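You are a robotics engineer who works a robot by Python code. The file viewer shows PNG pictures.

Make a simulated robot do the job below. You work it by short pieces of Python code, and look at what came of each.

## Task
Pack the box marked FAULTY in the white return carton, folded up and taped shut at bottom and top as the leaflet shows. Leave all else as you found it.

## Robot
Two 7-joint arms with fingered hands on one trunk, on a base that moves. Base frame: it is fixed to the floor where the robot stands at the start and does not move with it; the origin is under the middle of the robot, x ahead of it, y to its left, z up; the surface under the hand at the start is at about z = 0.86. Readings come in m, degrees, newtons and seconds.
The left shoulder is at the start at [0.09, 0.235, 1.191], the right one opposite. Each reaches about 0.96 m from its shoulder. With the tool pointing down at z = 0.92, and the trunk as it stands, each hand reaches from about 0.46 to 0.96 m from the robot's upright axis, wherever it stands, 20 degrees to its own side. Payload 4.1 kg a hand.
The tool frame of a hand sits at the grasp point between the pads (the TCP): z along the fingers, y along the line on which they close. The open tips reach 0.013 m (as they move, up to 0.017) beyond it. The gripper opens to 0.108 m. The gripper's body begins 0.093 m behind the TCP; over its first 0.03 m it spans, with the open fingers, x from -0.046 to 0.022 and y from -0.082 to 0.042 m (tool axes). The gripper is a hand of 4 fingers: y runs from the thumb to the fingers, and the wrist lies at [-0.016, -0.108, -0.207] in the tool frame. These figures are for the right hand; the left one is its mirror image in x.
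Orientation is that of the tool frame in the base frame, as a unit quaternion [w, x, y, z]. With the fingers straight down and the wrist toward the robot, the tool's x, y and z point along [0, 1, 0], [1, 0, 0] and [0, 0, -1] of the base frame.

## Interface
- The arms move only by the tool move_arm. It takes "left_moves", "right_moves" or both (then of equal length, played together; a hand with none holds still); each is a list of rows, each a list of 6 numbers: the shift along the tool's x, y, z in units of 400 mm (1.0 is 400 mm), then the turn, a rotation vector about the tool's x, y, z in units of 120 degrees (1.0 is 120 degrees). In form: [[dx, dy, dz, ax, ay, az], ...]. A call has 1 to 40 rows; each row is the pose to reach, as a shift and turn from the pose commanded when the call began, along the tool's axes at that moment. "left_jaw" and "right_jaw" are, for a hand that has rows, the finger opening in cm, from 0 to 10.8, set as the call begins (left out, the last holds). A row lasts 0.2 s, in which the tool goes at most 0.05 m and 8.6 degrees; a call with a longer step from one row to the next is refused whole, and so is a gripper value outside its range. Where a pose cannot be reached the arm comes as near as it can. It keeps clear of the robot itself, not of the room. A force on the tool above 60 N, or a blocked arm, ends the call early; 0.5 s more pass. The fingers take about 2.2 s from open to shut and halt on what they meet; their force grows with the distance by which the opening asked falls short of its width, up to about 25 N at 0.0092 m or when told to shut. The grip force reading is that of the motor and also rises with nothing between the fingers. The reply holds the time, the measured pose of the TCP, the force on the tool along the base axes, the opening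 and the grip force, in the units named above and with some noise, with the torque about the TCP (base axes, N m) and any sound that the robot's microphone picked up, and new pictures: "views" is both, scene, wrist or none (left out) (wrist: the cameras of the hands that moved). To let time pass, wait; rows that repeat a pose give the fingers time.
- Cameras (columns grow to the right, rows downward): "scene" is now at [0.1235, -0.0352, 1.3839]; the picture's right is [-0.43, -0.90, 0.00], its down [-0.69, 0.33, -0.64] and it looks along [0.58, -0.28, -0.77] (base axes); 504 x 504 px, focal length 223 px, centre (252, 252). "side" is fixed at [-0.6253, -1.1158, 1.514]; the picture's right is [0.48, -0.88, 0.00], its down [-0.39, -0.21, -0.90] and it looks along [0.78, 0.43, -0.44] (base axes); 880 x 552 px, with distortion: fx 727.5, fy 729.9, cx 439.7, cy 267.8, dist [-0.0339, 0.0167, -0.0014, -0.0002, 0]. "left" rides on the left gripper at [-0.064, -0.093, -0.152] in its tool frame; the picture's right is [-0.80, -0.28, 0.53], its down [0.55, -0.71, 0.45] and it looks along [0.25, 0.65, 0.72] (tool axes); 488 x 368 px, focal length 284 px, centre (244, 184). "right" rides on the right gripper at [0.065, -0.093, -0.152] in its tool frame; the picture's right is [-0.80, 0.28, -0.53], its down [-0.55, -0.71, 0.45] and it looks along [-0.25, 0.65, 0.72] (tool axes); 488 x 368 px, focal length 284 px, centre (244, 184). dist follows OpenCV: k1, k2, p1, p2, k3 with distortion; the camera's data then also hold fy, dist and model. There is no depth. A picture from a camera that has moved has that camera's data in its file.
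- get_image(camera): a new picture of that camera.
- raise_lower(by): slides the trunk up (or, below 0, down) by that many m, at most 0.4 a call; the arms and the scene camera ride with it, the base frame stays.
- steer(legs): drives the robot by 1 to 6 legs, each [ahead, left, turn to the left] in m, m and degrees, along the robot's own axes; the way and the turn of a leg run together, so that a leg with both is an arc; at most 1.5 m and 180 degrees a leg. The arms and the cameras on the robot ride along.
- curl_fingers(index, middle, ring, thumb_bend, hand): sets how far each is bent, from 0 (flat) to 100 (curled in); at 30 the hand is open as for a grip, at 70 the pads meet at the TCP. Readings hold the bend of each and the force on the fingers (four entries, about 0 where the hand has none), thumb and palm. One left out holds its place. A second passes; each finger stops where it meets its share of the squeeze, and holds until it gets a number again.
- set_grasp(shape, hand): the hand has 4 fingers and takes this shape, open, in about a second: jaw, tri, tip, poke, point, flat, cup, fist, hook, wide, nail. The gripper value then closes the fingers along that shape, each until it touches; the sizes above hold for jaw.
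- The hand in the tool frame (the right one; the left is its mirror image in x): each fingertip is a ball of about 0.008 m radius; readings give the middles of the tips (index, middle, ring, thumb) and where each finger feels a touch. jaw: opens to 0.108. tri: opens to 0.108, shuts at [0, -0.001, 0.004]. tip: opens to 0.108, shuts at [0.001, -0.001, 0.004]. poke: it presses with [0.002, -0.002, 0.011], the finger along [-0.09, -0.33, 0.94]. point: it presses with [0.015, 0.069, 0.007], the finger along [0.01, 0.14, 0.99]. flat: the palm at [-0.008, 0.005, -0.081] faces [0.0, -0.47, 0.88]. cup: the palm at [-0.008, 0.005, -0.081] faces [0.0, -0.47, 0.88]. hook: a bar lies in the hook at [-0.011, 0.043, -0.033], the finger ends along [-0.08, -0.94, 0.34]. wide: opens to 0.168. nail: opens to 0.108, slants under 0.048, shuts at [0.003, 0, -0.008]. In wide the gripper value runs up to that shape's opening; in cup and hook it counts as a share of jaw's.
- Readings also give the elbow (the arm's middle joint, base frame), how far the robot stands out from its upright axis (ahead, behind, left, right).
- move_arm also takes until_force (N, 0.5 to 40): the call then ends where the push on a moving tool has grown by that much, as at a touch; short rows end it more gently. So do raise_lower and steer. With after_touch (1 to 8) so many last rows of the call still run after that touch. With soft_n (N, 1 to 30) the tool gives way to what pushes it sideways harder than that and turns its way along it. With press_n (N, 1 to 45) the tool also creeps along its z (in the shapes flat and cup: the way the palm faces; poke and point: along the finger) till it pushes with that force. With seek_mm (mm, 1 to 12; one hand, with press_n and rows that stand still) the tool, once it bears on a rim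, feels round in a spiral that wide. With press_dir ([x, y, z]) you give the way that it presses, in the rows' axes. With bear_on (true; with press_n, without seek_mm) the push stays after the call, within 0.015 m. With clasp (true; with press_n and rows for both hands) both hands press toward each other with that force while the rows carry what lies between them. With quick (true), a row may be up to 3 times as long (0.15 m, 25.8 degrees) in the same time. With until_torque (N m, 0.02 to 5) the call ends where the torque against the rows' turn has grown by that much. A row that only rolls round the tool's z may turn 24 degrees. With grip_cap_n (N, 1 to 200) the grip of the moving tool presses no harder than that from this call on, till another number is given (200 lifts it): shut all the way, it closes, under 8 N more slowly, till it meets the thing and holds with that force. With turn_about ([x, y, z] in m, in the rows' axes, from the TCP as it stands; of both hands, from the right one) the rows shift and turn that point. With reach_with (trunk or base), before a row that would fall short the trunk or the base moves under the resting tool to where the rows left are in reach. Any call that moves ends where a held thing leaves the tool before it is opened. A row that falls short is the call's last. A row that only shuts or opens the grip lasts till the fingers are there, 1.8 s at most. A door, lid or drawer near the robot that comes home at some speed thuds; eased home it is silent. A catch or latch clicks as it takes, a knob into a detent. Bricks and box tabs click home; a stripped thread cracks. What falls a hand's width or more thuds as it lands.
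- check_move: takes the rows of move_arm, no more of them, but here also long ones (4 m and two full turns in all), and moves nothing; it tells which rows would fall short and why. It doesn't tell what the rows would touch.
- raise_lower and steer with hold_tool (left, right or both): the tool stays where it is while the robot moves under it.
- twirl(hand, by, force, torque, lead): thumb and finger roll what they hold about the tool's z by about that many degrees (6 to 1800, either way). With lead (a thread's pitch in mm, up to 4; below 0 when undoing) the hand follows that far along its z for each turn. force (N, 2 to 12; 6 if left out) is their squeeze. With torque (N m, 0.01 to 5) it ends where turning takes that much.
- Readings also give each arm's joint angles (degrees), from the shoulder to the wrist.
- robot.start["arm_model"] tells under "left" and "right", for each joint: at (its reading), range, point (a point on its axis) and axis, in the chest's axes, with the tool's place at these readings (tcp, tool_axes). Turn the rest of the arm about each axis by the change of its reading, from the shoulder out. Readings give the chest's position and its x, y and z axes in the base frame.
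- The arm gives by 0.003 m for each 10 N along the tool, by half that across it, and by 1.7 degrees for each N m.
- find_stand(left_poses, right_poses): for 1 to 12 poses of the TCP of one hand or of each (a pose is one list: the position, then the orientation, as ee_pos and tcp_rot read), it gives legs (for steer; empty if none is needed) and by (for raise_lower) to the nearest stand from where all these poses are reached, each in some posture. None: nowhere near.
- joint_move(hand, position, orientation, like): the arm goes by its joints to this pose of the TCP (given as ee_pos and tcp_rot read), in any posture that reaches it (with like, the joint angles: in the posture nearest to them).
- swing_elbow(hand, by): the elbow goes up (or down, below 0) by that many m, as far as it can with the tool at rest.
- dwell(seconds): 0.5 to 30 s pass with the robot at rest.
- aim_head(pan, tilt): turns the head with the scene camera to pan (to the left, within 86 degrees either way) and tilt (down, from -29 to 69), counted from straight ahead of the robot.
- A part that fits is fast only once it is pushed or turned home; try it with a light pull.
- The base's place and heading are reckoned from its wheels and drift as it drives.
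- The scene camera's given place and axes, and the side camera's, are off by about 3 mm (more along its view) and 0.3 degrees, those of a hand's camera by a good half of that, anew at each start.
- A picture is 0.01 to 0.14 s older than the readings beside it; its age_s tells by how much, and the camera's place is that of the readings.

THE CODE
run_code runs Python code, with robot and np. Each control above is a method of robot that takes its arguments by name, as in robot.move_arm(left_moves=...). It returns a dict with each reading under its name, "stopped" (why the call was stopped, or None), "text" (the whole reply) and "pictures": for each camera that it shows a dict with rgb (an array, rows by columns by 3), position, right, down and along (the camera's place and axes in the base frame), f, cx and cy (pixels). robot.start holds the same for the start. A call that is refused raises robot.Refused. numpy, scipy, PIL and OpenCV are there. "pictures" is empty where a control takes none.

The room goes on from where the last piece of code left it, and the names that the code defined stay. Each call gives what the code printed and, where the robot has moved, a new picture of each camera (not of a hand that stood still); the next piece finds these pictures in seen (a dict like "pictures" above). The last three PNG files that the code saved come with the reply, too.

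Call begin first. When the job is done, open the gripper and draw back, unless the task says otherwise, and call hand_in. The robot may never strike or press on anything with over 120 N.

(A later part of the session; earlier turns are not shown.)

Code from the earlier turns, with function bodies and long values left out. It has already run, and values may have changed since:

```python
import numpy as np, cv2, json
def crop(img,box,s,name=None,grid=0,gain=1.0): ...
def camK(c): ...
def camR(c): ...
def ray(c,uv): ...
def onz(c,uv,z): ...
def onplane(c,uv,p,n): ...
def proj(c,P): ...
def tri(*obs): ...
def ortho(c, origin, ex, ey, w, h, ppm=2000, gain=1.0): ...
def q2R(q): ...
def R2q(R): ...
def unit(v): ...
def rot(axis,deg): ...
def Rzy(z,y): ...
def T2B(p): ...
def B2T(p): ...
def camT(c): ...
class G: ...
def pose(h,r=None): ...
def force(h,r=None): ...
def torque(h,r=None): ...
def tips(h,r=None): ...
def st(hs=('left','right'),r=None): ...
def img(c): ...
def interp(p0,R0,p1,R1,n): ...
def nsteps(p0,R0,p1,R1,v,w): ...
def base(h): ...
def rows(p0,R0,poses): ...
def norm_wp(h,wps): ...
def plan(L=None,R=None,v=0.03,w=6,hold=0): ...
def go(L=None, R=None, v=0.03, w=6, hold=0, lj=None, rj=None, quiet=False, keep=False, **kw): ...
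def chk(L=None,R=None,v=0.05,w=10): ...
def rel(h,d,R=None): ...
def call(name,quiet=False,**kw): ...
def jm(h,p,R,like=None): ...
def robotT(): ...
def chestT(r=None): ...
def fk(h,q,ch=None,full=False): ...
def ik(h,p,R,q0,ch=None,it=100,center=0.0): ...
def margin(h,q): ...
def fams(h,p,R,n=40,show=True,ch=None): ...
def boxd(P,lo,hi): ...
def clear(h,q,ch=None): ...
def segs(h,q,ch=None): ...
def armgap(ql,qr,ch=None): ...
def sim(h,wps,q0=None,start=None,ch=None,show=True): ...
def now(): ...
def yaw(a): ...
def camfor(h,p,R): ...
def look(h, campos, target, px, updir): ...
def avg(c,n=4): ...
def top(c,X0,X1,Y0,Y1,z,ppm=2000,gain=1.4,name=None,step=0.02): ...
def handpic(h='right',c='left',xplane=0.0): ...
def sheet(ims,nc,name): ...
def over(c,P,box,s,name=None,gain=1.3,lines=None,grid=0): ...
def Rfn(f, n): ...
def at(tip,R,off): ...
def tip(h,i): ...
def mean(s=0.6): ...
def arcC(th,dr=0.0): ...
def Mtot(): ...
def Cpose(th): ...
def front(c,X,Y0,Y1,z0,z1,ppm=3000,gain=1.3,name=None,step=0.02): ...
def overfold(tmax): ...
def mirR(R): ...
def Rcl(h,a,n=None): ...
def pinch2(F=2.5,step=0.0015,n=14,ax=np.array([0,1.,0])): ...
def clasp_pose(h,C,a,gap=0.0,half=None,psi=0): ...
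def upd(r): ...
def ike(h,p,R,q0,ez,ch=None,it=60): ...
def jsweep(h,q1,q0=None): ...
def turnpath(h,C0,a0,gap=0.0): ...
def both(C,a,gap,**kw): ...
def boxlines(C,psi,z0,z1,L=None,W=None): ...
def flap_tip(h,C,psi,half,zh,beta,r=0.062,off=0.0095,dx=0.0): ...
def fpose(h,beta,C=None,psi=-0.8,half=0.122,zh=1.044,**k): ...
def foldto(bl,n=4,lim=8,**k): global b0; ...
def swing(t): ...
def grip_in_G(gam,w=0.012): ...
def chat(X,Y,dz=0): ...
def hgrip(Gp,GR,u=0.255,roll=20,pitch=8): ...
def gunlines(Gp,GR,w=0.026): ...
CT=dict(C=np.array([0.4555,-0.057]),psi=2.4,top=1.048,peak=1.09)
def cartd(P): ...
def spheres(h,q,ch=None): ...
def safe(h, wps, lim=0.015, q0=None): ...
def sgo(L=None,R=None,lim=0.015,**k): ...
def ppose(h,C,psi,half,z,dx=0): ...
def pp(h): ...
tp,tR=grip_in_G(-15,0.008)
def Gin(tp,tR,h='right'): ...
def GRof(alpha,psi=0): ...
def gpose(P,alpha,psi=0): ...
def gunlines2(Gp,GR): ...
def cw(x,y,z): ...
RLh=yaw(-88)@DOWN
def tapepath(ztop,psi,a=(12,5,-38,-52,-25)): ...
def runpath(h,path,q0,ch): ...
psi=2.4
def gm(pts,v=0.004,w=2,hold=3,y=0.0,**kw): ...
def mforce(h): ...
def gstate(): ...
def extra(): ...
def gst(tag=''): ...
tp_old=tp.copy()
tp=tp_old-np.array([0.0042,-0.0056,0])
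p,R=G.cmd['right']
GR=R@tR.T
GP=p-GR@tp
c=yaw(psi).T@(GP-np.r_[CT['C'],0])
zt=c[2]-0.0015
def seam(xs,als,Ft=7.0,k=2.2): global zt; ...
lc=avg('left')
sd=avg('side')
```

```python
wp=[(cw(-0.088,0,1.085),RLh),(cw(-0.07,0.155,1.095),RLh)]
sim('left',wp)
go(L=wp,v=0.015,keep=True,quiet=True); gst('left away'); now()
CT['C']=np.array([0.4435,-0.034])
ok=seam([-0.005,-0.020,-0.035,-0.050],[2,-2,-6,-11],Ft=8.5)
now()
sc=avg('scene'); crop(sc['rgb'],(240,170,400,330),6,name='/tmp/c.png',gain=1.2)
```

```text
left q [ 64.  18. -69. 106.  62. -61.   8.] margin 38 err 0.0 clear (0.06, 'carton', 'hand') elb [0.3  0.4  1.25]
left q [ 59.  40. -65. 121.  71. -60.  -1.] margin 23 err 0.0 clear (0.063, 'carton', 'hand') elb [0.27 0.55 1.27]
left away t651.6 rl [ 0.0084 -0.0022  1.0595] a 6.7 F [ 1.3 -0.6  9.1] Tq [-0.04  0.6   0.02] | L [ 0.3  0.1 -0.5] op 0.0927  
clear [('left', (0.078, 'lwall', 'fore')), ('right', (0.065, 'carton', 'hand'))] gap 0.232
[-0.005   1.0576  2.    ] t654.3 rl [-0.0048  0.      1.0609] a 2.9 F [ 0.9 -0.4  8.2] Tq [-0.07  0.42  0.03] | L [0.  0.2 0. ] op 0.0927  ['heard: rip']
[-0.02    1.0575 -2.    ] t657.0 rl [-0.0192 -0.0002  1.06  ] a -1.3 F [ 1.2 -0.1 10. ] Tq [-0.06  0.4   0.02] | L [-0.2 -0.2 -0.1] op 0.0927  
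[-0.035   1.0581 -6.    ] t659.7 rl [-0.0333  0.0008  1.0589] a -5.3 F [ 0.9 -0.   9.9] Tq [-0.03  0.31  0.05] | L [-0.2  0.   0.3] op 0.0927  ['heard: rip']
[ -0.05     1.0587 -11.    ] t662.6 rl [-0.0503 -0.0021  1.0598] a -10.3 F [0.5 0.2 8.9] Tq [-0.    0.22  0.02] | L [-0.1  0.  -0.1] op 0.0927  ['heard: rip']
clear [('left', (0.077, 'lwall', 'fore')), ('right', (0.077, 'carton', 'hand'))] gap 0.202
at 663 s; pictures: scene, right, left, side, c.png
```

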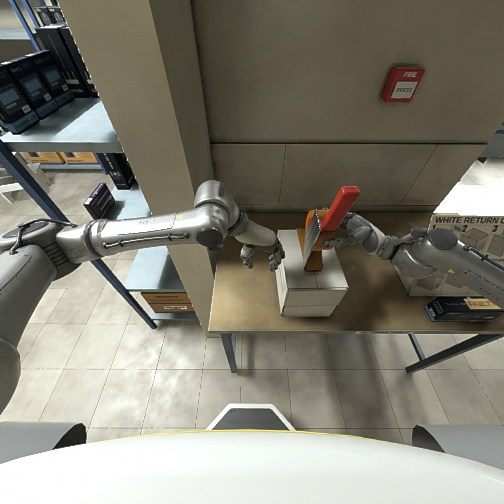

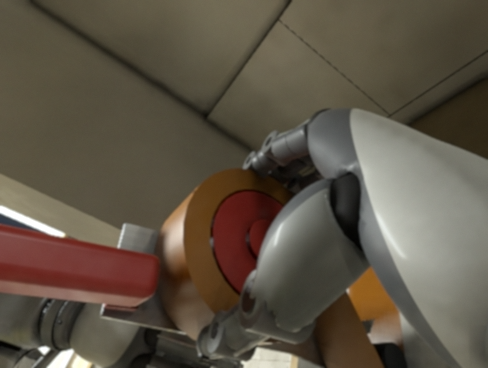

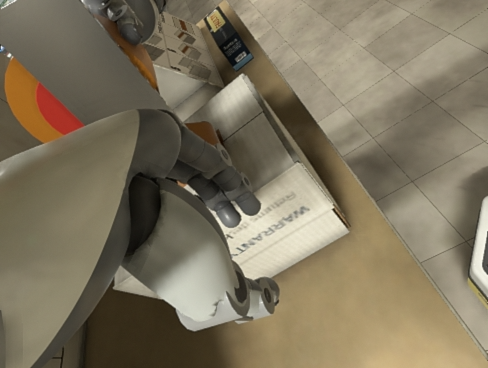

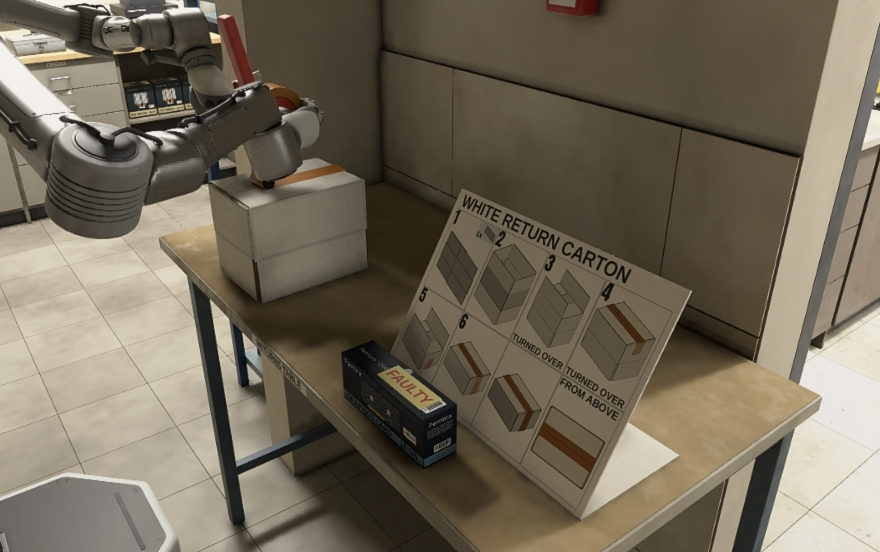

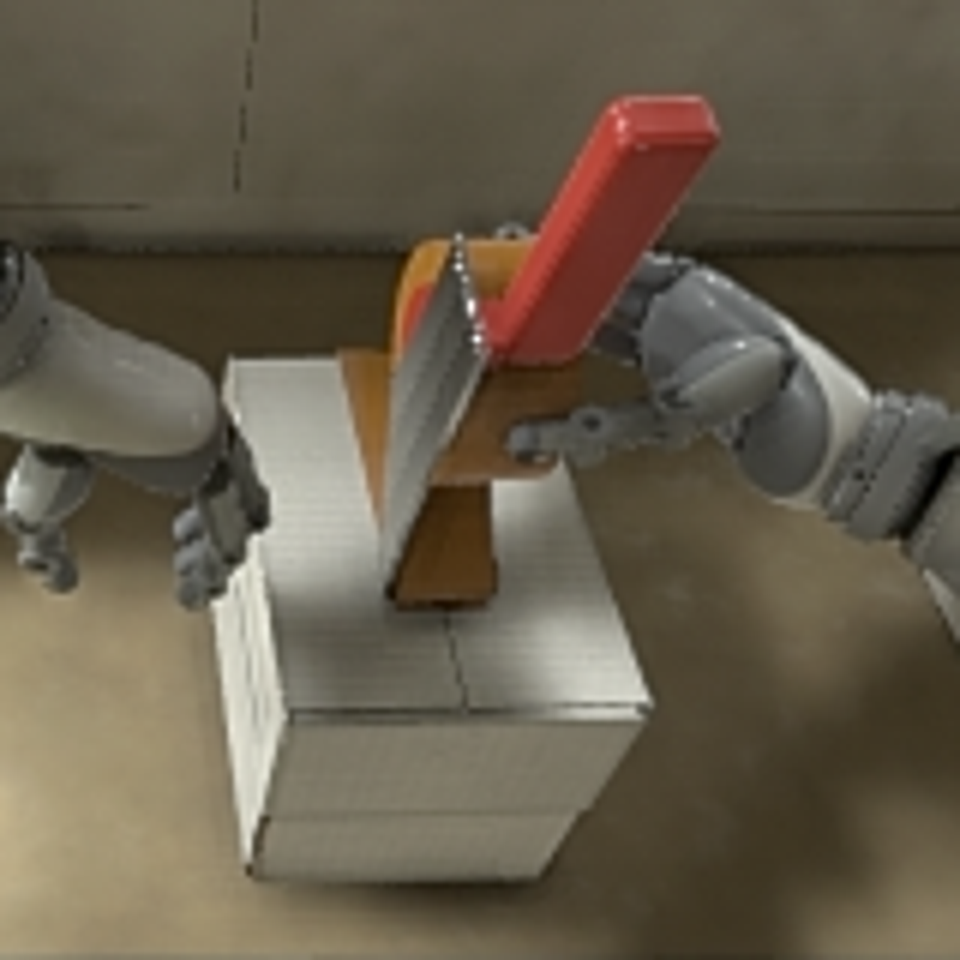

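```python
ok=seam([-0.062,-0.074,-0.086,-0.096],[-18,-25,-32,-39],Ft=8.0)
now(); st(['right'])
wp=[(cw(0.035,0.155,1.095),RLh),(cw(0.035,0,1.085),RLh),(cw(0.035,0,1.06),RLh)]
qs=sim('left',wp)
print([armgap(q,G.last['right_joint angles']) for q in qs])
```

```text
[ -0.062    1.0589 -18.    ] t665.7 rl [-0.0608 -0.0002  1.0588] a -17.7 F [ 0.4 -0.1  8.7] Tq [-0.    0.01  0.  ] | L [-0.2 -0.1  0.2] op 0.0926  
[ -0.074    1.0593 -25.    ] t668.8 rl [-0.0734 -0.0009  1.0595] a -24.9 F [0.3 0.1 5. ] Tq [ 0.04 -0.1  -0.03] | L [ 0.1 -0.1  0. ] op 0.0926  ['heard: rip']
[ -0.086    1.0579 -32.    ] t671.9 rl [-0.0843 -0.0002  1.059 ] a -32.3 F [ 0.3 -0.4  8.4] Tq [ 0.04 -0.24 -0.05] | L [-0.1  0.  -0. ] op 0.0926  ['heard: rip']
[ -0.096    1.0581 -39.    ] t674.8 rl [-0.0953 -0.0001  1.0584] a -39.2 F [0.2 0.  4.7] Tq [ 0.06 -0.2   0.01] | L [ 0.5  0.1 -0.1] op 0.0926  
clear [('left', (0.077, 'lwall', 'fore')), ('right', (0.078, 'carton', 'hand'))] gap 0.204
t 674.8 stopped: None
  right p [ 0.3182 -0.0485  1.1874] z [-0.04  1.    0.  ] y [0.91 0.04 0.41] F [-0.1  0.5  0. ] Tq [ 0.07 -0.2   0.01] open 0.0926 grip 25.2 ff [19.7, 13.8, 5.7, 0.1, 38.6, 0.0]
     q [-9.8, 44.0, 1.3, 124.4, 138.4, -35.6, -12.2] elbow [-0.091 -0.361  1.122]
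  | right_touch: [[0.0087, 0.049, 0.0041], [-0.0085, 0.0536, 0.0032], [-0.0249, 0.0524, 0.0002], [-0.0059, -0.0516, -0.0127]]
  | right joints allow a turn about the tool's z of: [200.0, -180.0]
left q [ 64.  35. -62.  99.  84. -60. -19.] margin 30 err 0.0 clear (-0.014, 'lwall', 'fore') elb [0.29 0.51 1.29]
left q [ 71.  15. -66.  81.  79. -58. -15.] margin 38 err 0.0 clear (0.001, 'lwall', 'fore') elb [0.32 0.37 1.29]
left q [ 70.  14. -67.  79.  79. -56. -17.] margin 37 err 0.0 clear (0.035, 'carton', 'hand') elb [0.31 0.37 1.28]
[0.244, 0.131, 0.132]
at 675 s; pictures: scene, right, side
```

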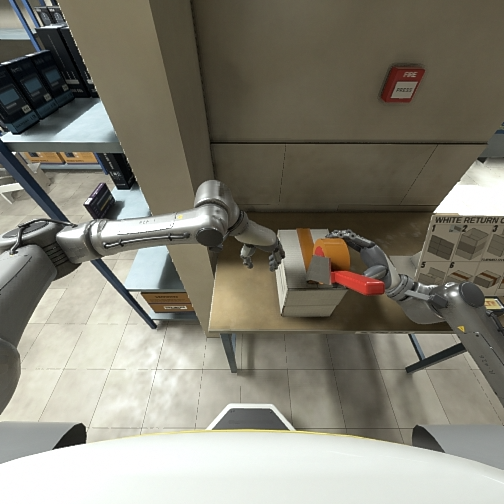

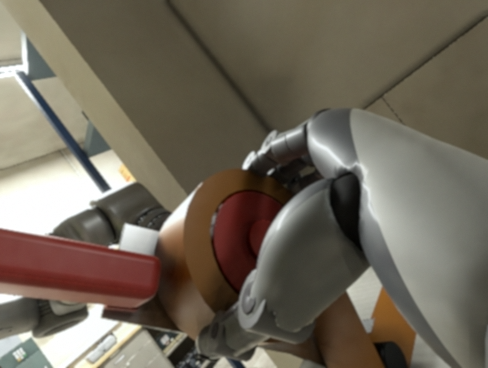

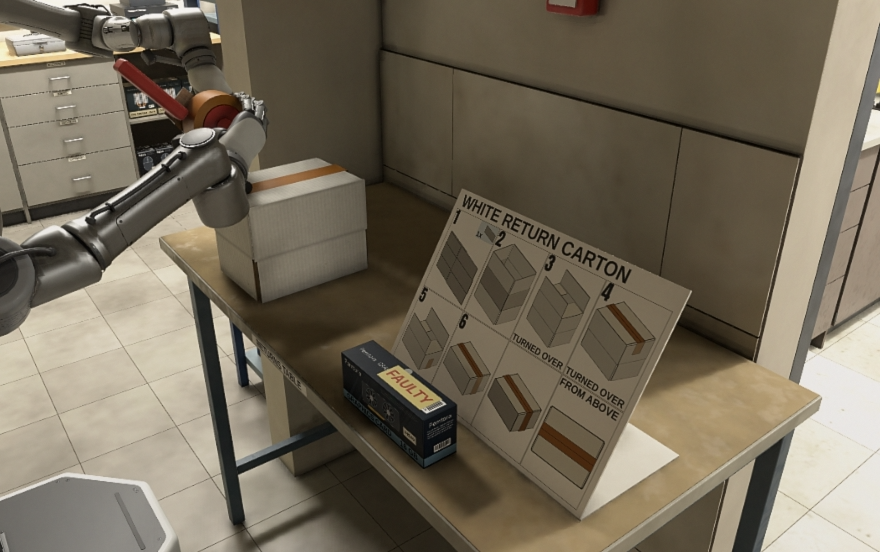

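```python
gm([(-0.096,1.0570,-39)],v=0.002)
wp=[(cw(-0.025,0.09,1.09),RLh),(cw(0.012,0.03,1.085),RLh),(cw(0.012,0,1.078),RLh)]
qs=sim('left',wp)
print([armgap(q,G.last['right_joint angles']) for q in qs])
go(L=wp,v=0.012,keep=True,quiet=True,until_force=4); gst(); now()
if not G.last['stopped']:
    go(L=(cw(0.012,0,1.062),RLh),v=0.003,keep=True,quiet=True,hold=3); gst()
    for i in range(6):
        go(L=rel('left',[0,0,-0.0015]),keep=True,hold=3,quiet=True); gst(str(G.cmd['left'][0][2]))
        if mforce('left')[2]>12.5: break
print(G.last['left_finger forces'],tips('left')[:,2])
```

```text
[ -0.096   1.057 -39.   ] t676.1 rl [-0.0954  0.0004  1.0579] a -39.2 F [-0.8 -0.7  9.2] Tq [-0.03 -0.2  -0.02] | L [-0.  -0.1  0. ] op 0.0926  
left q [ 63.  29. -65. 106.  73. -60.  -6.] margin 31 err 0.0 clear (0.058, 'lwall', 'fore') elb [0.29 0.48 1.27]
left q [ 68.  20. -66.  91.  76. -58. -11.] margin 43 err 0.0 clear (0.053, 'lwall', 'fore') elb [0.31 0.41 1.28]
left q [ 69.  15. -66.  86.  76. -58. -11.] margin 38 err 0.0 clear (0.053, 'carton', 'hand') elb [0.31 0.38 1.28]
[0.157, 0.132, 0.112]
 t683.9 rl [-0.0941  0.0002  1.059 ] a -39.2 F [-0.8  0.   9.4] Tq [ 0.05 -0.26  0.  ] | L [ 0.4 -0.2  0. ] op 0.0926  
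clear [('left', (0.056, 'carton', 'hand')), ('right', (0.077, 'carton', 'hand'))] gap 0.112
 t686.2 rl [-0.0941  0.0002  1.059 ] a -39.2 F [-0.2 -0.5  9. ] Tq [-0.   -0.29  0.  ] | L [ 0.5  0.1 -0. ] op 0.0926  
1.0605 t687.5 rl [-0.0937  0.0002  1.0591] a -39.4 F [-0.3 -0.7  8.8] Tq [ 0.03 -0.25 -0.01] | L [-0.1  0.   0.6] op 0.0926  
1.059 t688.8 rl [-0.0937  0.0003  1.0591] a -39.4 F [-0.3 -0.4  8.6] Tq [ 0.05 -0.29  0.01] | L [ 0.2 -0.3  3.5] op 0.0926  
1.0574999999999999 t690.1 rl [-0.0941  0.0004  1.0591] a -39.4 F [ 0.3 -0.2  7. ] Tq [ 0.06 -0.3  -0.03] | L [-0.5 -0.2  6.7] op 0.0926  
1.0559999999999998 t691.4 rl [-0.0935  0.0001  1.0586] a -39.5 F [ 0.6 -0.3  6.8] Tq [ 0.03 -0.35 -0.01] | L [ 0.2  0.  10.4] op 0.0926  
1.0544999999999998 t692.7 rl [-0.0935  0.0001  1.0586] a -39.5 F [ 0.5 -0.2  6.9] Tq [ 0.08 -0.36 -0.02] | L [-0.1 -0.1 13.8] op 0.0926  
[2.8, 1.2, 0.1, 0.0, 9.6, 0.0] [1.0576 1.0573 1.0608 1.0585]
at 693 s; pictures: scene, left, side
```

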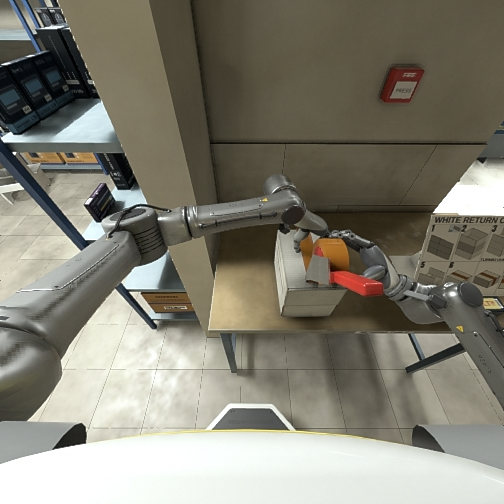

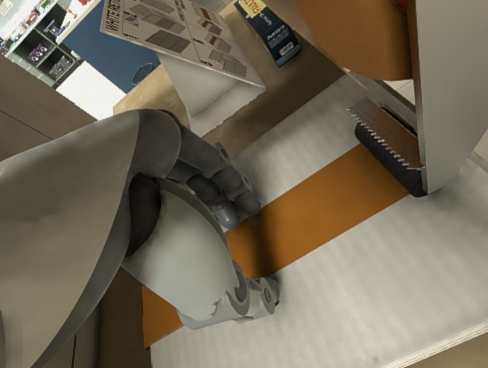

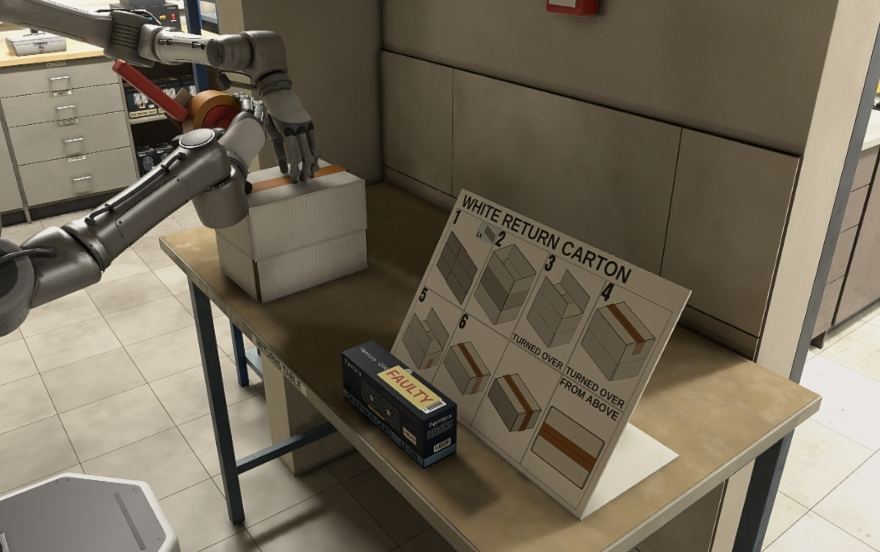

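```python
lc=avg('left')
crop(lc['rgb'],(320,50,480,210),6,name='/tmp/l.png',gain=1.5,grid=10)
top(lc,0.30,0.60,-0.16,0.08,1.048,ppm=3000,name='/tmp/t1.png',gain=1.0)
print(gstate())
```

```text
(array([-0.0935,  0.0001,  1.0586]), np.float64(-39.48600584485289), array([ 0.5329, -0.1746,  6.89  ]), array([ 0.078 , -0.3565, -0.02  ]))
at 693 s; pictures: l.png, t1.png
```

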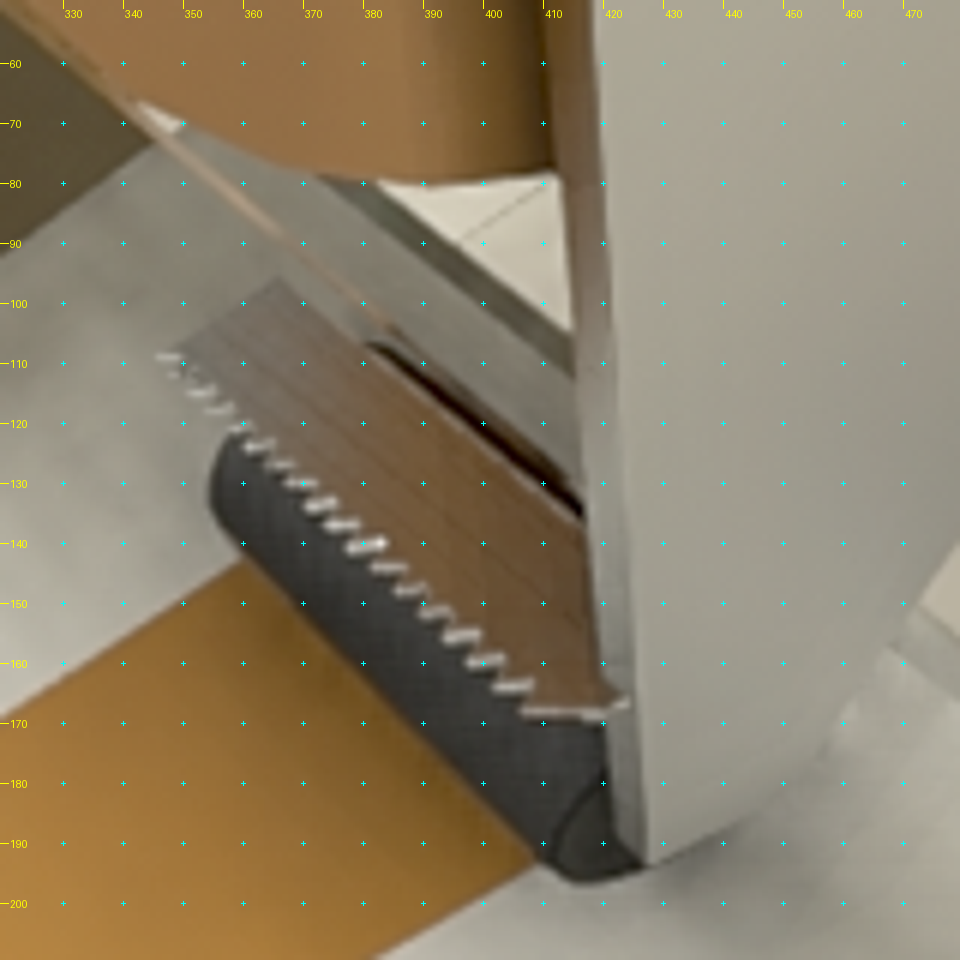

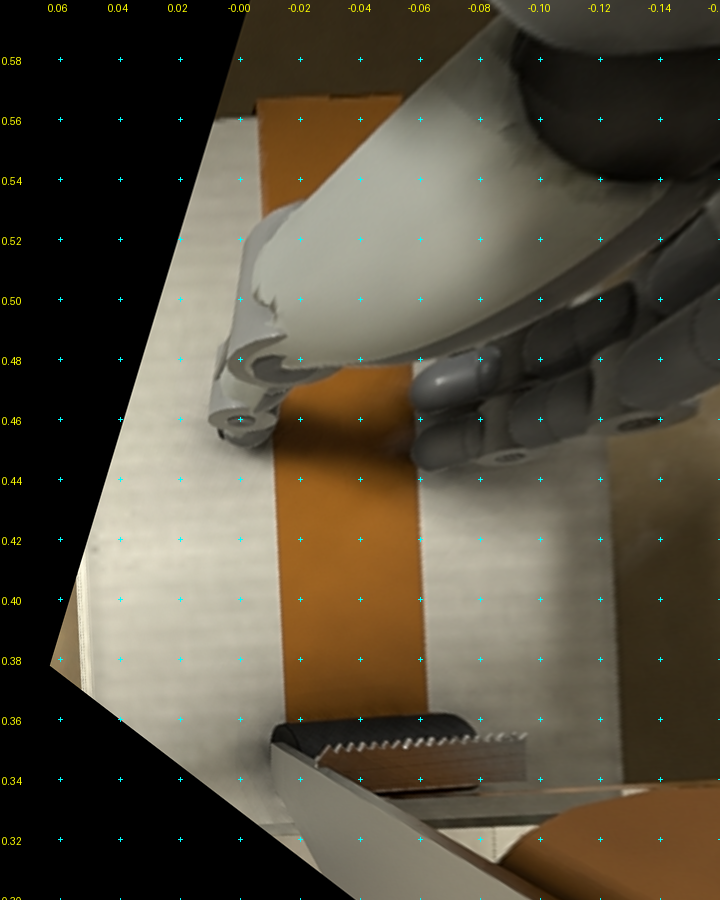

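```python
def toC(P): return yaw(CT['psi']).T@(np.array(P)-np.r_[CT['C'],0])
n=yaw(psi)@np.array([0,1,0.])
for nm,uv,y in [('tip L',(406.5,168),0.025),('tip R',(345.5,109),-0.026),('base R',(366,96),-0.026),('base L',(423,167),0.025),('rollerL back',(411.5,191),0.025),('rollerR back',(354.5,131),-0.025),('tapeL',(408.5,193),0.024),('tapeR',(360,143),-0.024)]:
    print(nm,toC(onplane(lc,np.array(uv)+0.5,cw(0,y,0),n)).round(4))
print(toC(lc['position']))
```

```text
tip L [-0.084  0.025  1.08 ]
tip R [-0.0823 -0.026   1.0821]
base R [-0.0953 -0.026   1.0812]
base L [-0.0914  0.025   1.0723]
rollerL back [-0.0835  0.025   1.0554]
rollerR back [-0.0817 -0.025   1.0617]
tapeL [-0.0822  0.024   1.0529]
tapeR [-0.0816 -0.024   1.0492]
[-0.0527  0.0948  1.2125]
at 693 s; pictures: none, as the robot has not moved
```

```python
for x,z,a in [(-0.104,1.0568,-45),(-0.111,1.0566,-50),(-0.117,1.0565,-54),(-0.1235,1.0552,-55),(-0.128,1.0515,-55),(-0.1305,1.046,-55),(-0.1305,1.039,-55)]:
    gm([(x,z,a)],v=0.002,w=1.5,hold=3)
    if np.linalg.norm(gstate()[2])>12 or G.last['stopped']: break
print(G.last['right_joint angles']); now()
lc=avg('left'); crop(lc['rgb'],(288,40,488,240),5,name='/tmp/l.png',gain=1.4)
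```

```text
[ -0.104    1.0568 -45.    ] t696.0 rl [-0.1014  0.0011  1.0579] a -45.7 F [ 0.4 -0.1  6.1] Tq [ 0.06 -0.37  0.01] | L [ 0.  -0.3 14.1] op 0.0926  
[ -0.111    1.0566 -50.    ] t699.1 rl [-0.109   0.0018  1.0582] a -50.7 F [ 0.5 -0.3  6.3] Tq [ 0.1  -0.43 -0.01] | L [-0.   0.1 13.4] op 0.0926  ['heard: rip']
[ -0.117    1.0565 -54.    ] t701.8 rl [-0.1148  0.0006  1.0581] a -54.7 F [ 0.7 -0.4  7.2] Tq [ 0.11 -0.59 -0.01] | L [ 0.1 -0.3 13.1] op 0.093  
[ -0.1235   1.0552 -55.    ] t703.9 rl [-0.1234  0.0013  1.0576] a -55.5 F [-1.5  0.   8.5] Tq [ 0.02 -0.4   0.  ] | L [ 0.5 -1.  13.7] op 0.0929  
[ -0.128    1.0515 -55.    ] t705.6 rl [-0.128  -0.0007  1.0521] a -55.1 F [-4.2 -0.5  7.4] Tq [-0.04 -0.01  0.  ] | L [ 0.9 -0.6 13.1] op 0.0927  
[ -0.1305   1.046  -55.    ] t707.5 rl [-0.1308 -0.0001  1.0503] a -55.5 F [-7.7 -0.6 16.2] Tq [-0.04 -0.28  0.01] | L [ 1.5 -0.2 12.5] op 0.0926  
[-18.0, 31.8, 8.6, 122.9, 142.9, -53.8, -32.3]
clear [('left', (0.039, 'carton', 'hand')), ('right', (0.083, 'carton', 'hand'))] gap 0.17
at 708 s; pictures: scene, right, side, l.png
```

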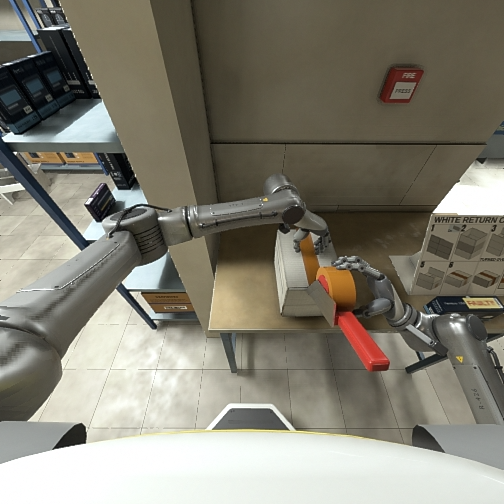

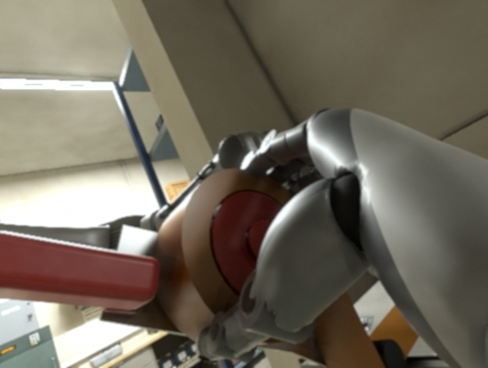

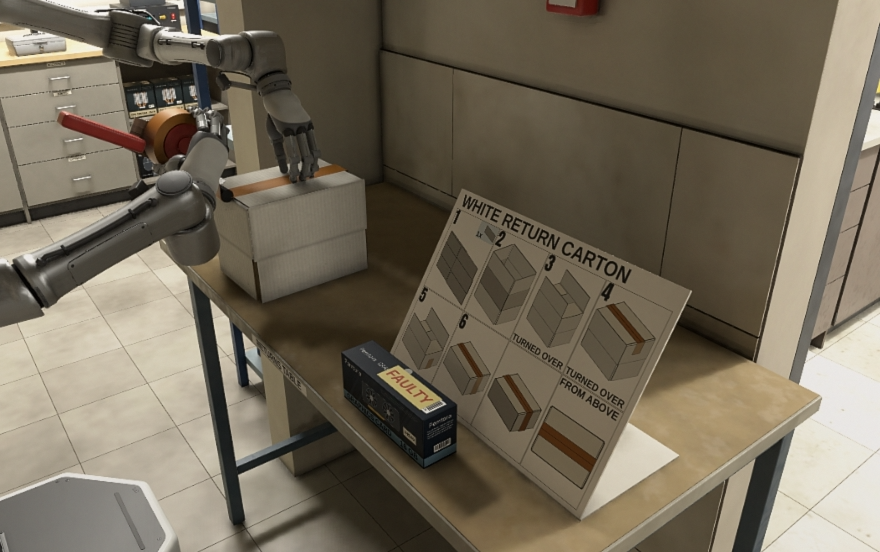

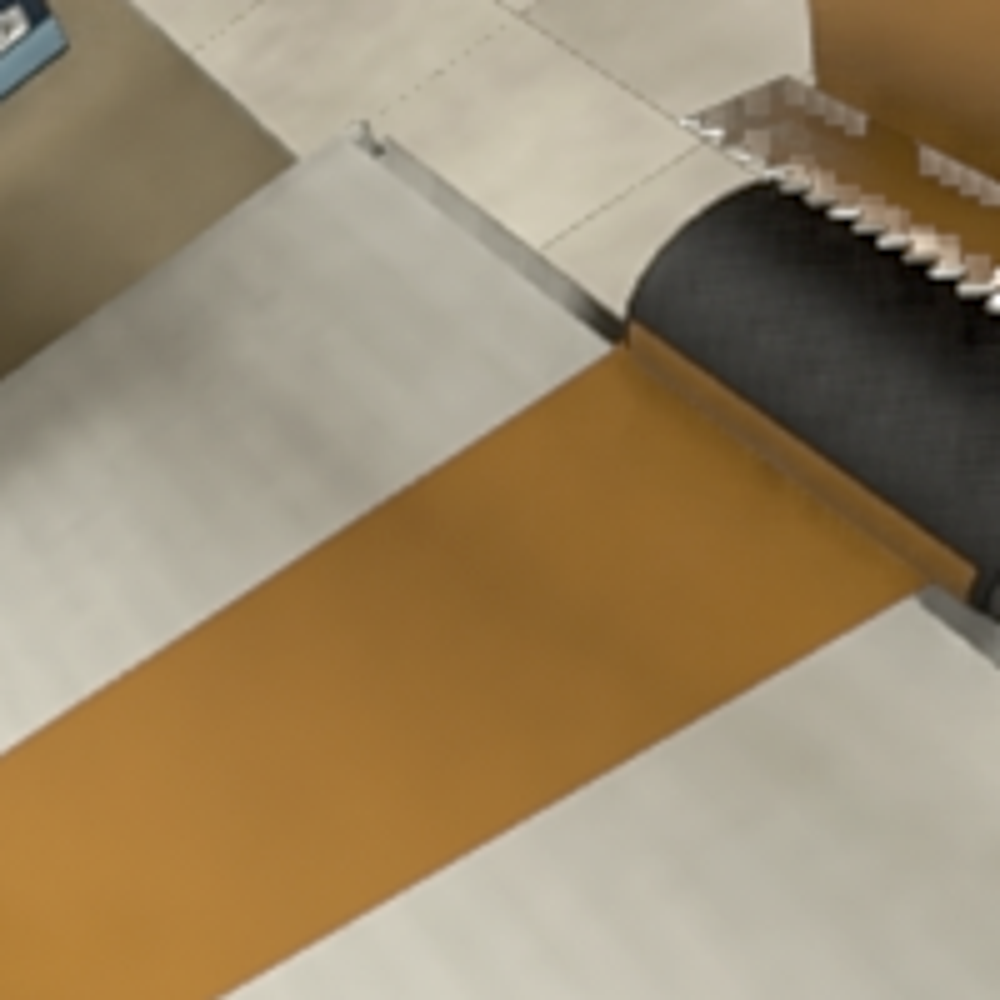

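```python
for x,z,a in [(-0.1345,1.0465,-55),(-0.137,1.043,-55),(-0.1375,1.039,-55),(-0.136,1.034,-55)]:
    gm([(x,z,a)],v=0.002,w=1.5,hold=3)
    if np.linalg.norm(gstate()[2])>14 or G.last['stopped']: break
lc=avg('left'); crop(lc['rgb'],(288,40,488,240),5,name='/tmp/l.png',gain=1.4)
```

```text
[ -0.1345   1.0465 -55.    ] t709.2 rl [-0.1356 -0.0014  1.0453] a -54.4 F [-2.5 -0.2 -0.1] Tq [-0.06  0.29  0.  ] | L [-0.   0.2 13.5] op 0.0927  ['heard: rip']
[ -0.137   1.043 -55.   ] t711.7 rl [-0.1354  0.0001  1.0409] a -54.6 F [-1.1 -0.  -0.1] Tq [-0.04  0.22  0.01] | L [-0.2 -0.5 13.8] op 0.0925  
[ -0.1375   1.039  -55.    ] t713.4 rl [-0.1365  0.0001  1.0382] a -54.7 F [-0.8 -0.3 -0.5] Tq [-0.04  0.07 -0.01] | L [-0.6 -0.9 13.8] op 0.0925  
[ -0.136   1.034 -55.   ] t715.1 rl [-0.1356 -0.0004  1.0319] a -54.3 F [-2.5  0.   0.1] Tq [-0.07  0.25  0.03] | L [ 0.1 -0.7 14.4] op 0.0925
at 715 s; pictures: scene, right, side, l.png
```

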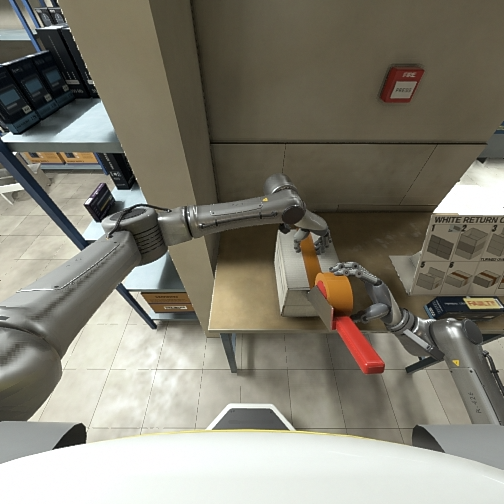

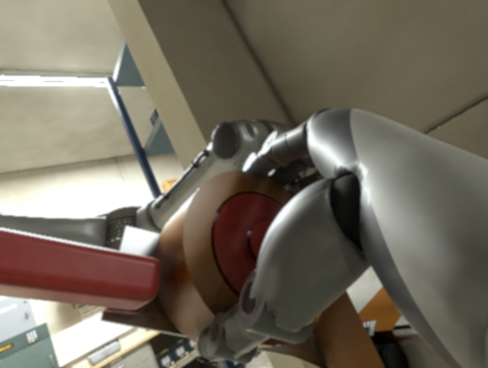

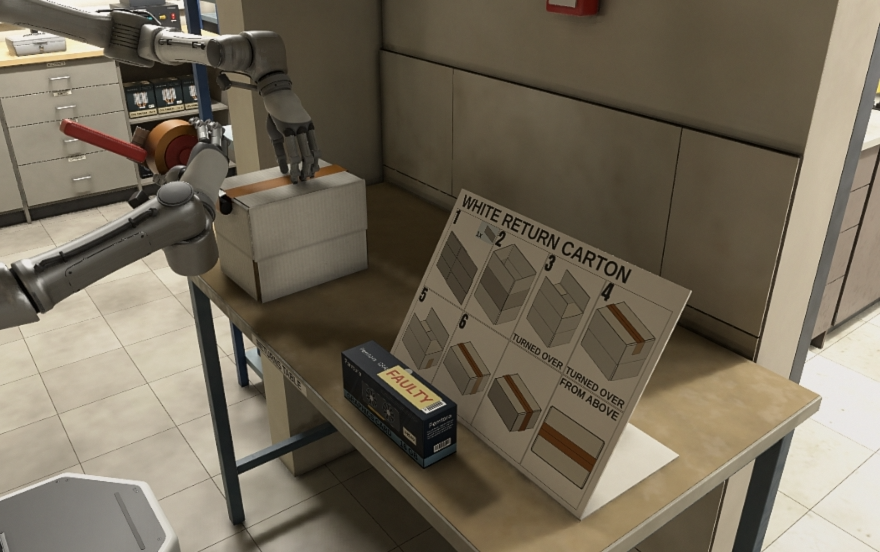

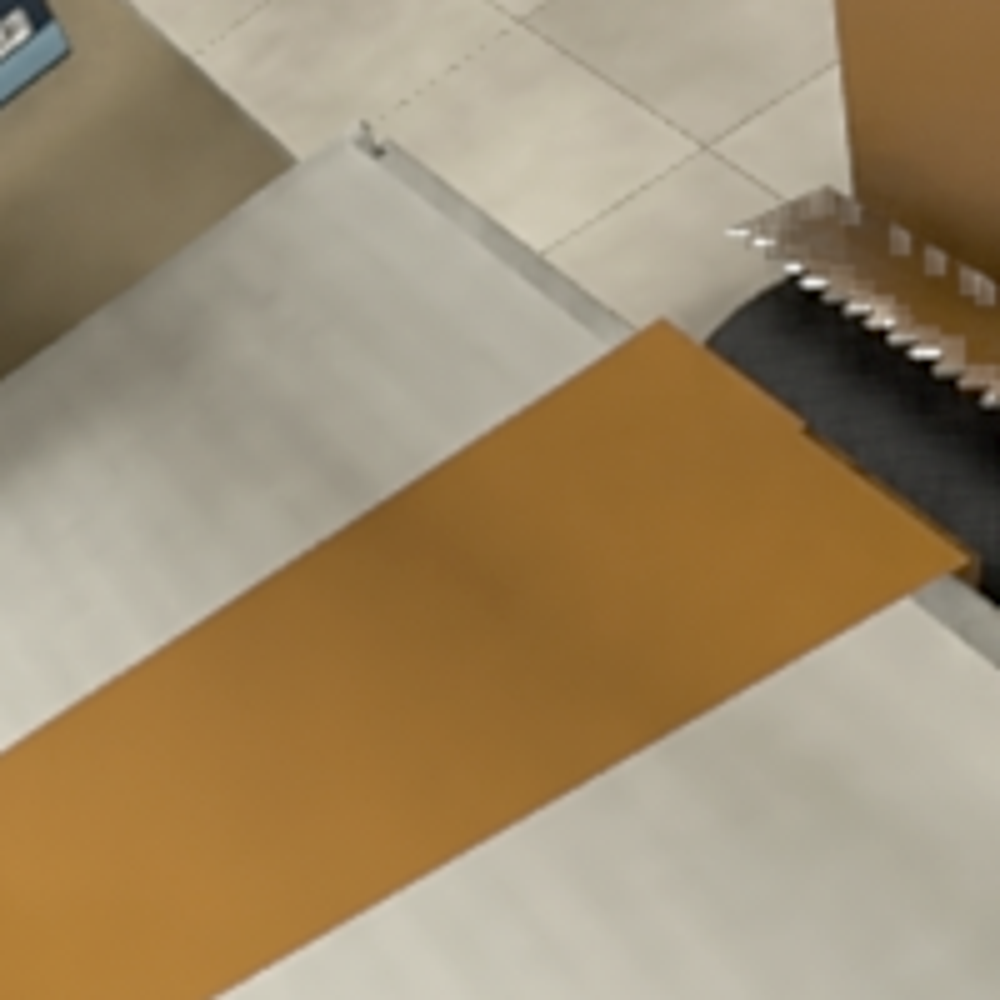

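```python
xn=-0.132
for z in (1.034,1.026,1.018,1.010,1.002,0.994,0.986):
    gm([(xn,z,-55)],v=0.002,w=1.5,hold=3)
    F=gstate()[2]
    if np.linalg.norm(F)>12 or G.last['stopped']: break
    xn+=np.clip((6.0+F[0])/0.9,-2,1.5)*1e-3
print(G.last['right_joint angles']); now()
sd=avg('side'); crop(sd['rgb'],(170,140,310,280),6,name='/tmp/s.png',gain=1.5)
```

```text
[ -0.132   1.034 -55.   ] t716.6 rl [-0.1347  0.0002  1.0323] a -53.5 F [-6.6 -0.3  0.3] Tq [-0.1   0.69 -0.06] | L [ 0.7 -1.1 13. ] op 0.0925  
[ -0.1326   1.026  -55.    ] t718.7 rl [-0.1353 -0.      1.0241] a -53.8 F [-5.5 -0.1  0.4] Tq [-0.03  0.61 -0.03] | L [ 0.1 -0.3 13.4] op 0.0925  ['heard: rip']
[ -0.1321   1.018  -55.    ] t720.8 rl [-0.1358 -0.0005  1.0158] a -53.6 F [-6.6 -0.5  0.4] Tq [-0.04  0.67 -0.02] | L [ 0.   0.  12.8] op 0.0925  
[ -0.1328   1.01   -55.    ] t722.9 rl [-0.1341 -0.0016  1.0073] a -53.7 F [-6.3  0.2  0.5] Tq [ 0.03  0.66 -0.05] | L [ 0.1 -0.3 13. ] op 0.0925  ['heard: rip']
[ -0.133   1.002 -55.   ] t725.0 rl [-0.1348  0.0004  0.9998] a -53.8 F [-6.3  0.   0.1] Tq [-0.01  0.62 -0.02] | L [ 0.  -0.2 13.7] op 0.0925  
[ -0.1334   0.994  -55.    ] t727.1 rl [-0.1355 -0.0003  0.991 ] a -53.8 F [-5.8 -0.2  0.3] Tq [-0.06  0.61 -0.04] | L [ 0.1  0.2 13.3] op 0.0925  
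[ -0.1332   0.986  -55.    ] t729.2 rl [-0.1354  0.0003  0.9831] a -53.8 F [-6.  -0.1  0.2] Tq [-0.06  0.57 -0.05] | L [ 0.4 -0.6 13.7] op 0.0925  
[-18.1, 28.3, 6.1, 114.0, 141.6, -60.2, -38.0]
clear [('left', (0.039, 'carton', 'hand')), ('right', (0.049, 'carton', 'hand'))] gap 0.18
at 729 s; pictures: scene, right, side, s.png
```

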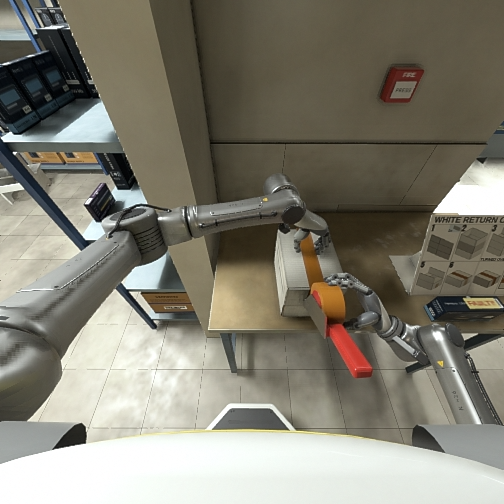

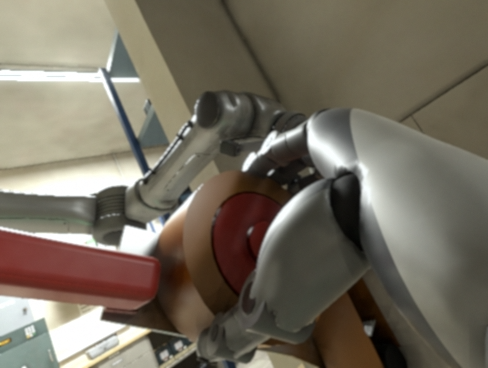

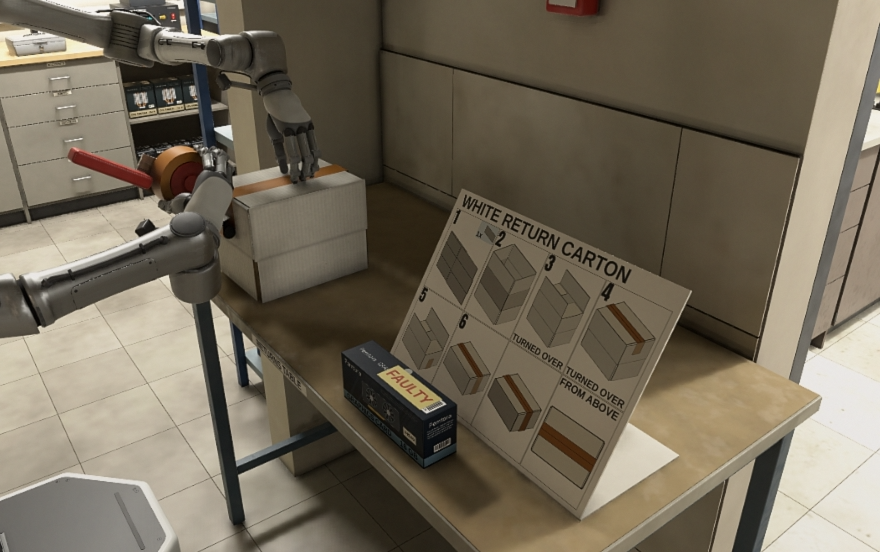

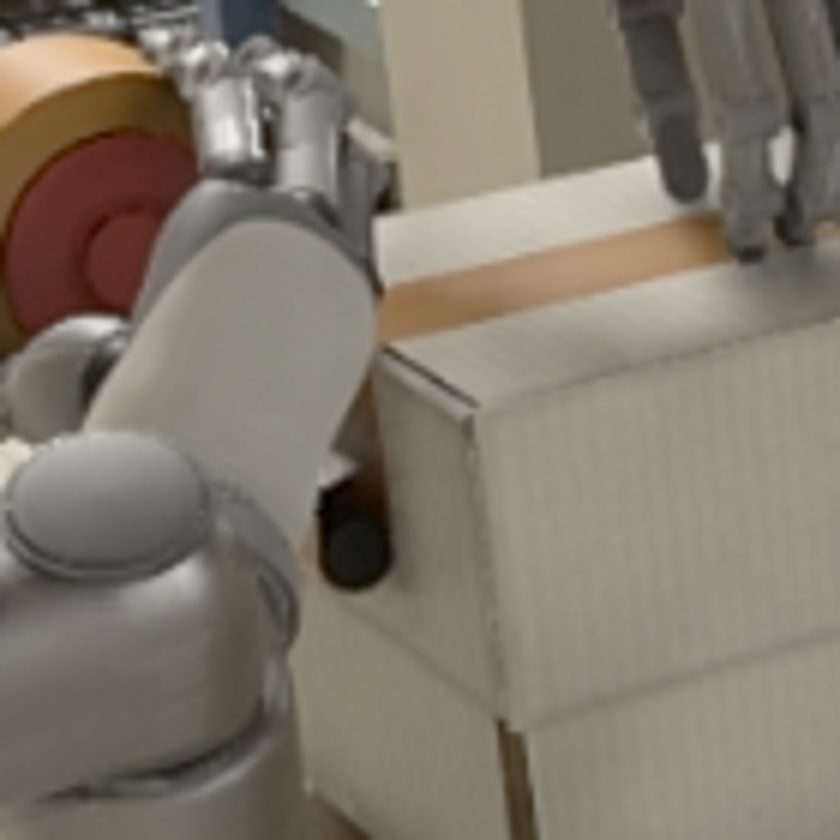

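```python
for a in (-50,-46,-42,-39,-36,-33):
    gm([(xn,0.986,a)],v=0.003,w=1.5,hold=3)
    F=gstate()[2]
    if np.linalg.norm(F)>12 or G.last['stopped'] or any('rip' not in e for e in extra()): break
    xn+=np.clip((6.0+F[0])/0.9,-2,1.0)*1e-3
print(G.last['right_joint angles']); now()
sd=avg('side'); crop(sd['rgb'],(170,140,310,280),6,name='/tmp/s.png',gain=1.5)
```

```text
[ -0.1331   0.986  -50.    ] t731.1 rl [-0.1344 -0.0012  0.9833] a -48.9 F [-6.7 -0.3  0.1] Tq [-0.04  0.76  0.01] | L [ 0.5 -0.6 13. ] op 0.0925  
[ -0.1338   0.986  -46.    ] t732.8 rl [-0.1345 -0.0001  0.9849] a -45.0 F [-5.1  0.2  0.1] Tq [-0.05  0.61 -0.01] | L [ 0.2 -0.7 13.7] op 0.0925  
[ -0.1328   0.986  -42.    ] t734.7 rl [-0.1345  0.0001  0.9842] a -41.0 F [-5.7 -0.3  0. ] Tq [-0.05  0.67 -0.04] | L [ 0.3 -0.9 13.7] op 0.0925  
[ -0.1325   0.986  -39.    ] t736.4 rl [-0.1364 -0.0005  0.9825] a -37.8 F [-8.1 -0.1  1.3] Tq [-0.08  0.73 -0.1 ] | L [ 1.  -0.4 13.3] op 0.0925  ['heard: snap']
[-15.9, 37.4, 0.6, 118.7, 138.3, -44.5, -20.9]
clear [('left', (0.038, 'carton', 'hand')), ('right', (0.035, 'carton', 'hand'))] gap 0.151
at 736 s; pictures: scene, right, side, s.png
```

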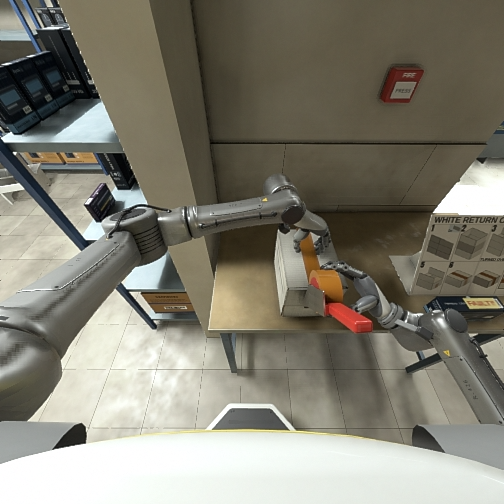

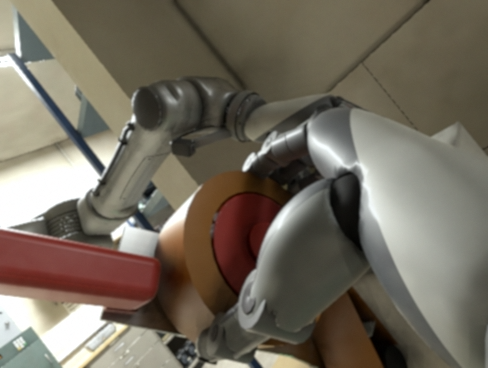

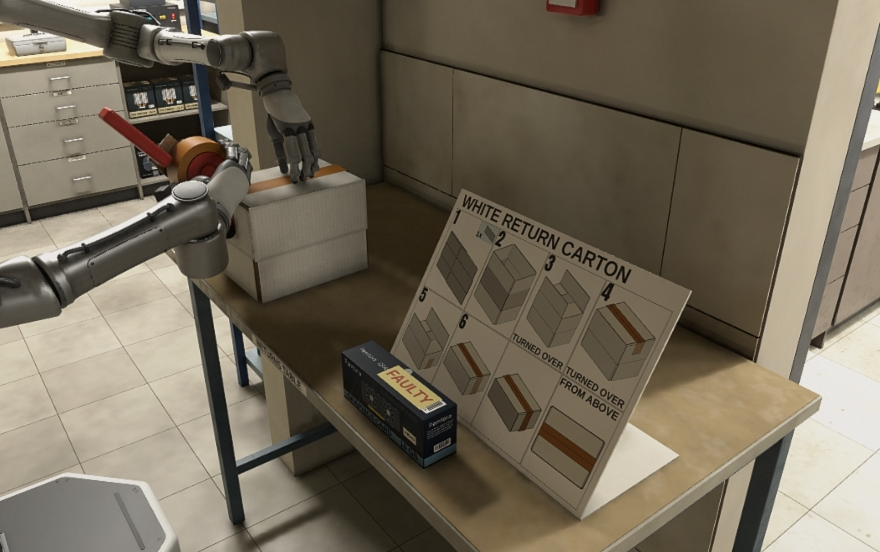

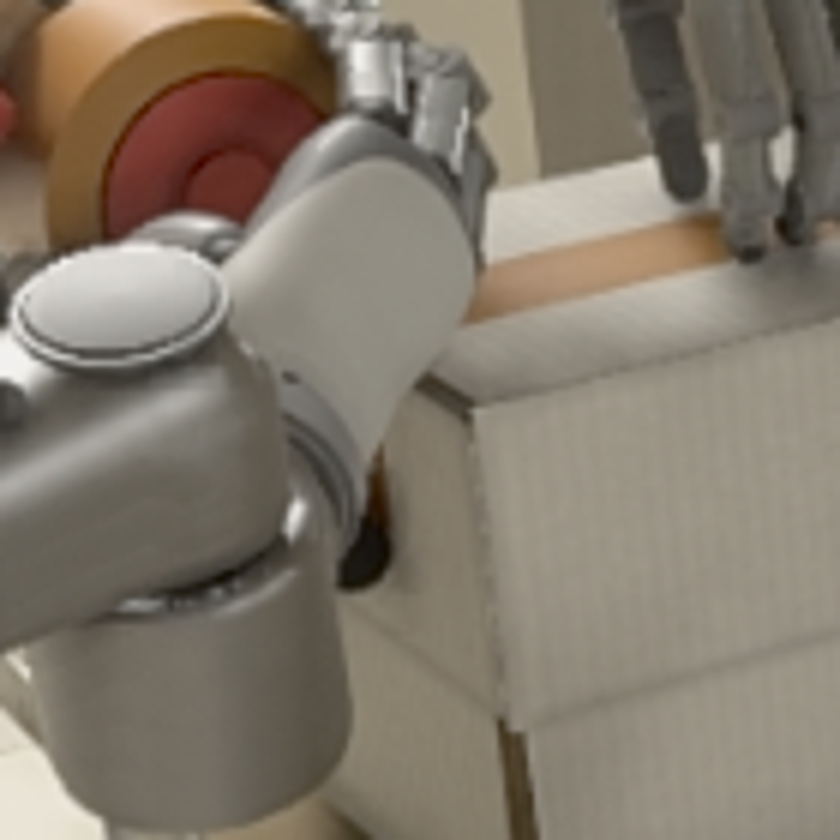

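```python
gm([(-0.143,0.986,-39)],v=0.003)
gm([(-0.160,0.986,-39)],v=0.004)
gm([(-0.175,1.00,-36)],v=0.006)
sd=avg('side'); crop(sd['rgb'],(170,140,310,280),6,name='/tmp/s.png',gain=1.5)
sc=avg('scene'); crop(sc['rgb'],(260,210,400,350),6,name='/tmp/c.png',gain=1.2)
```

```text
[ -0.143   0.986 -39.   ] t738.3 rl [-0.1418 -0.0004  0.9846] a -39.0 F [-0.1  0.  -0. ] Tq [-0.04 -0.04 -0.02] | L [-0.8 -0.4 14.6] op 0.0925  
[ -0.16    0.986 -39.   ] t740.4 rl [-0.1578 -0.0004  0.9848] a -39.0 F [-0.  -0.1 -0.3] Tq [-0.01 -0.02  0.  ] | L [-0.6  0.1 14.4] op 0.0925  
[ -0.175   1.    -36.   ] t742.1 rl [-0.1728 -0.0001  0.9984] a -36.1 F [-0.   0.1 -0.1] Tq [-0.09 -0.05 -0.01] | L [-0.8  0.3 14.2] op 0.0925
at 742 s; pictures: scene, right, side, s.png, c.png
```

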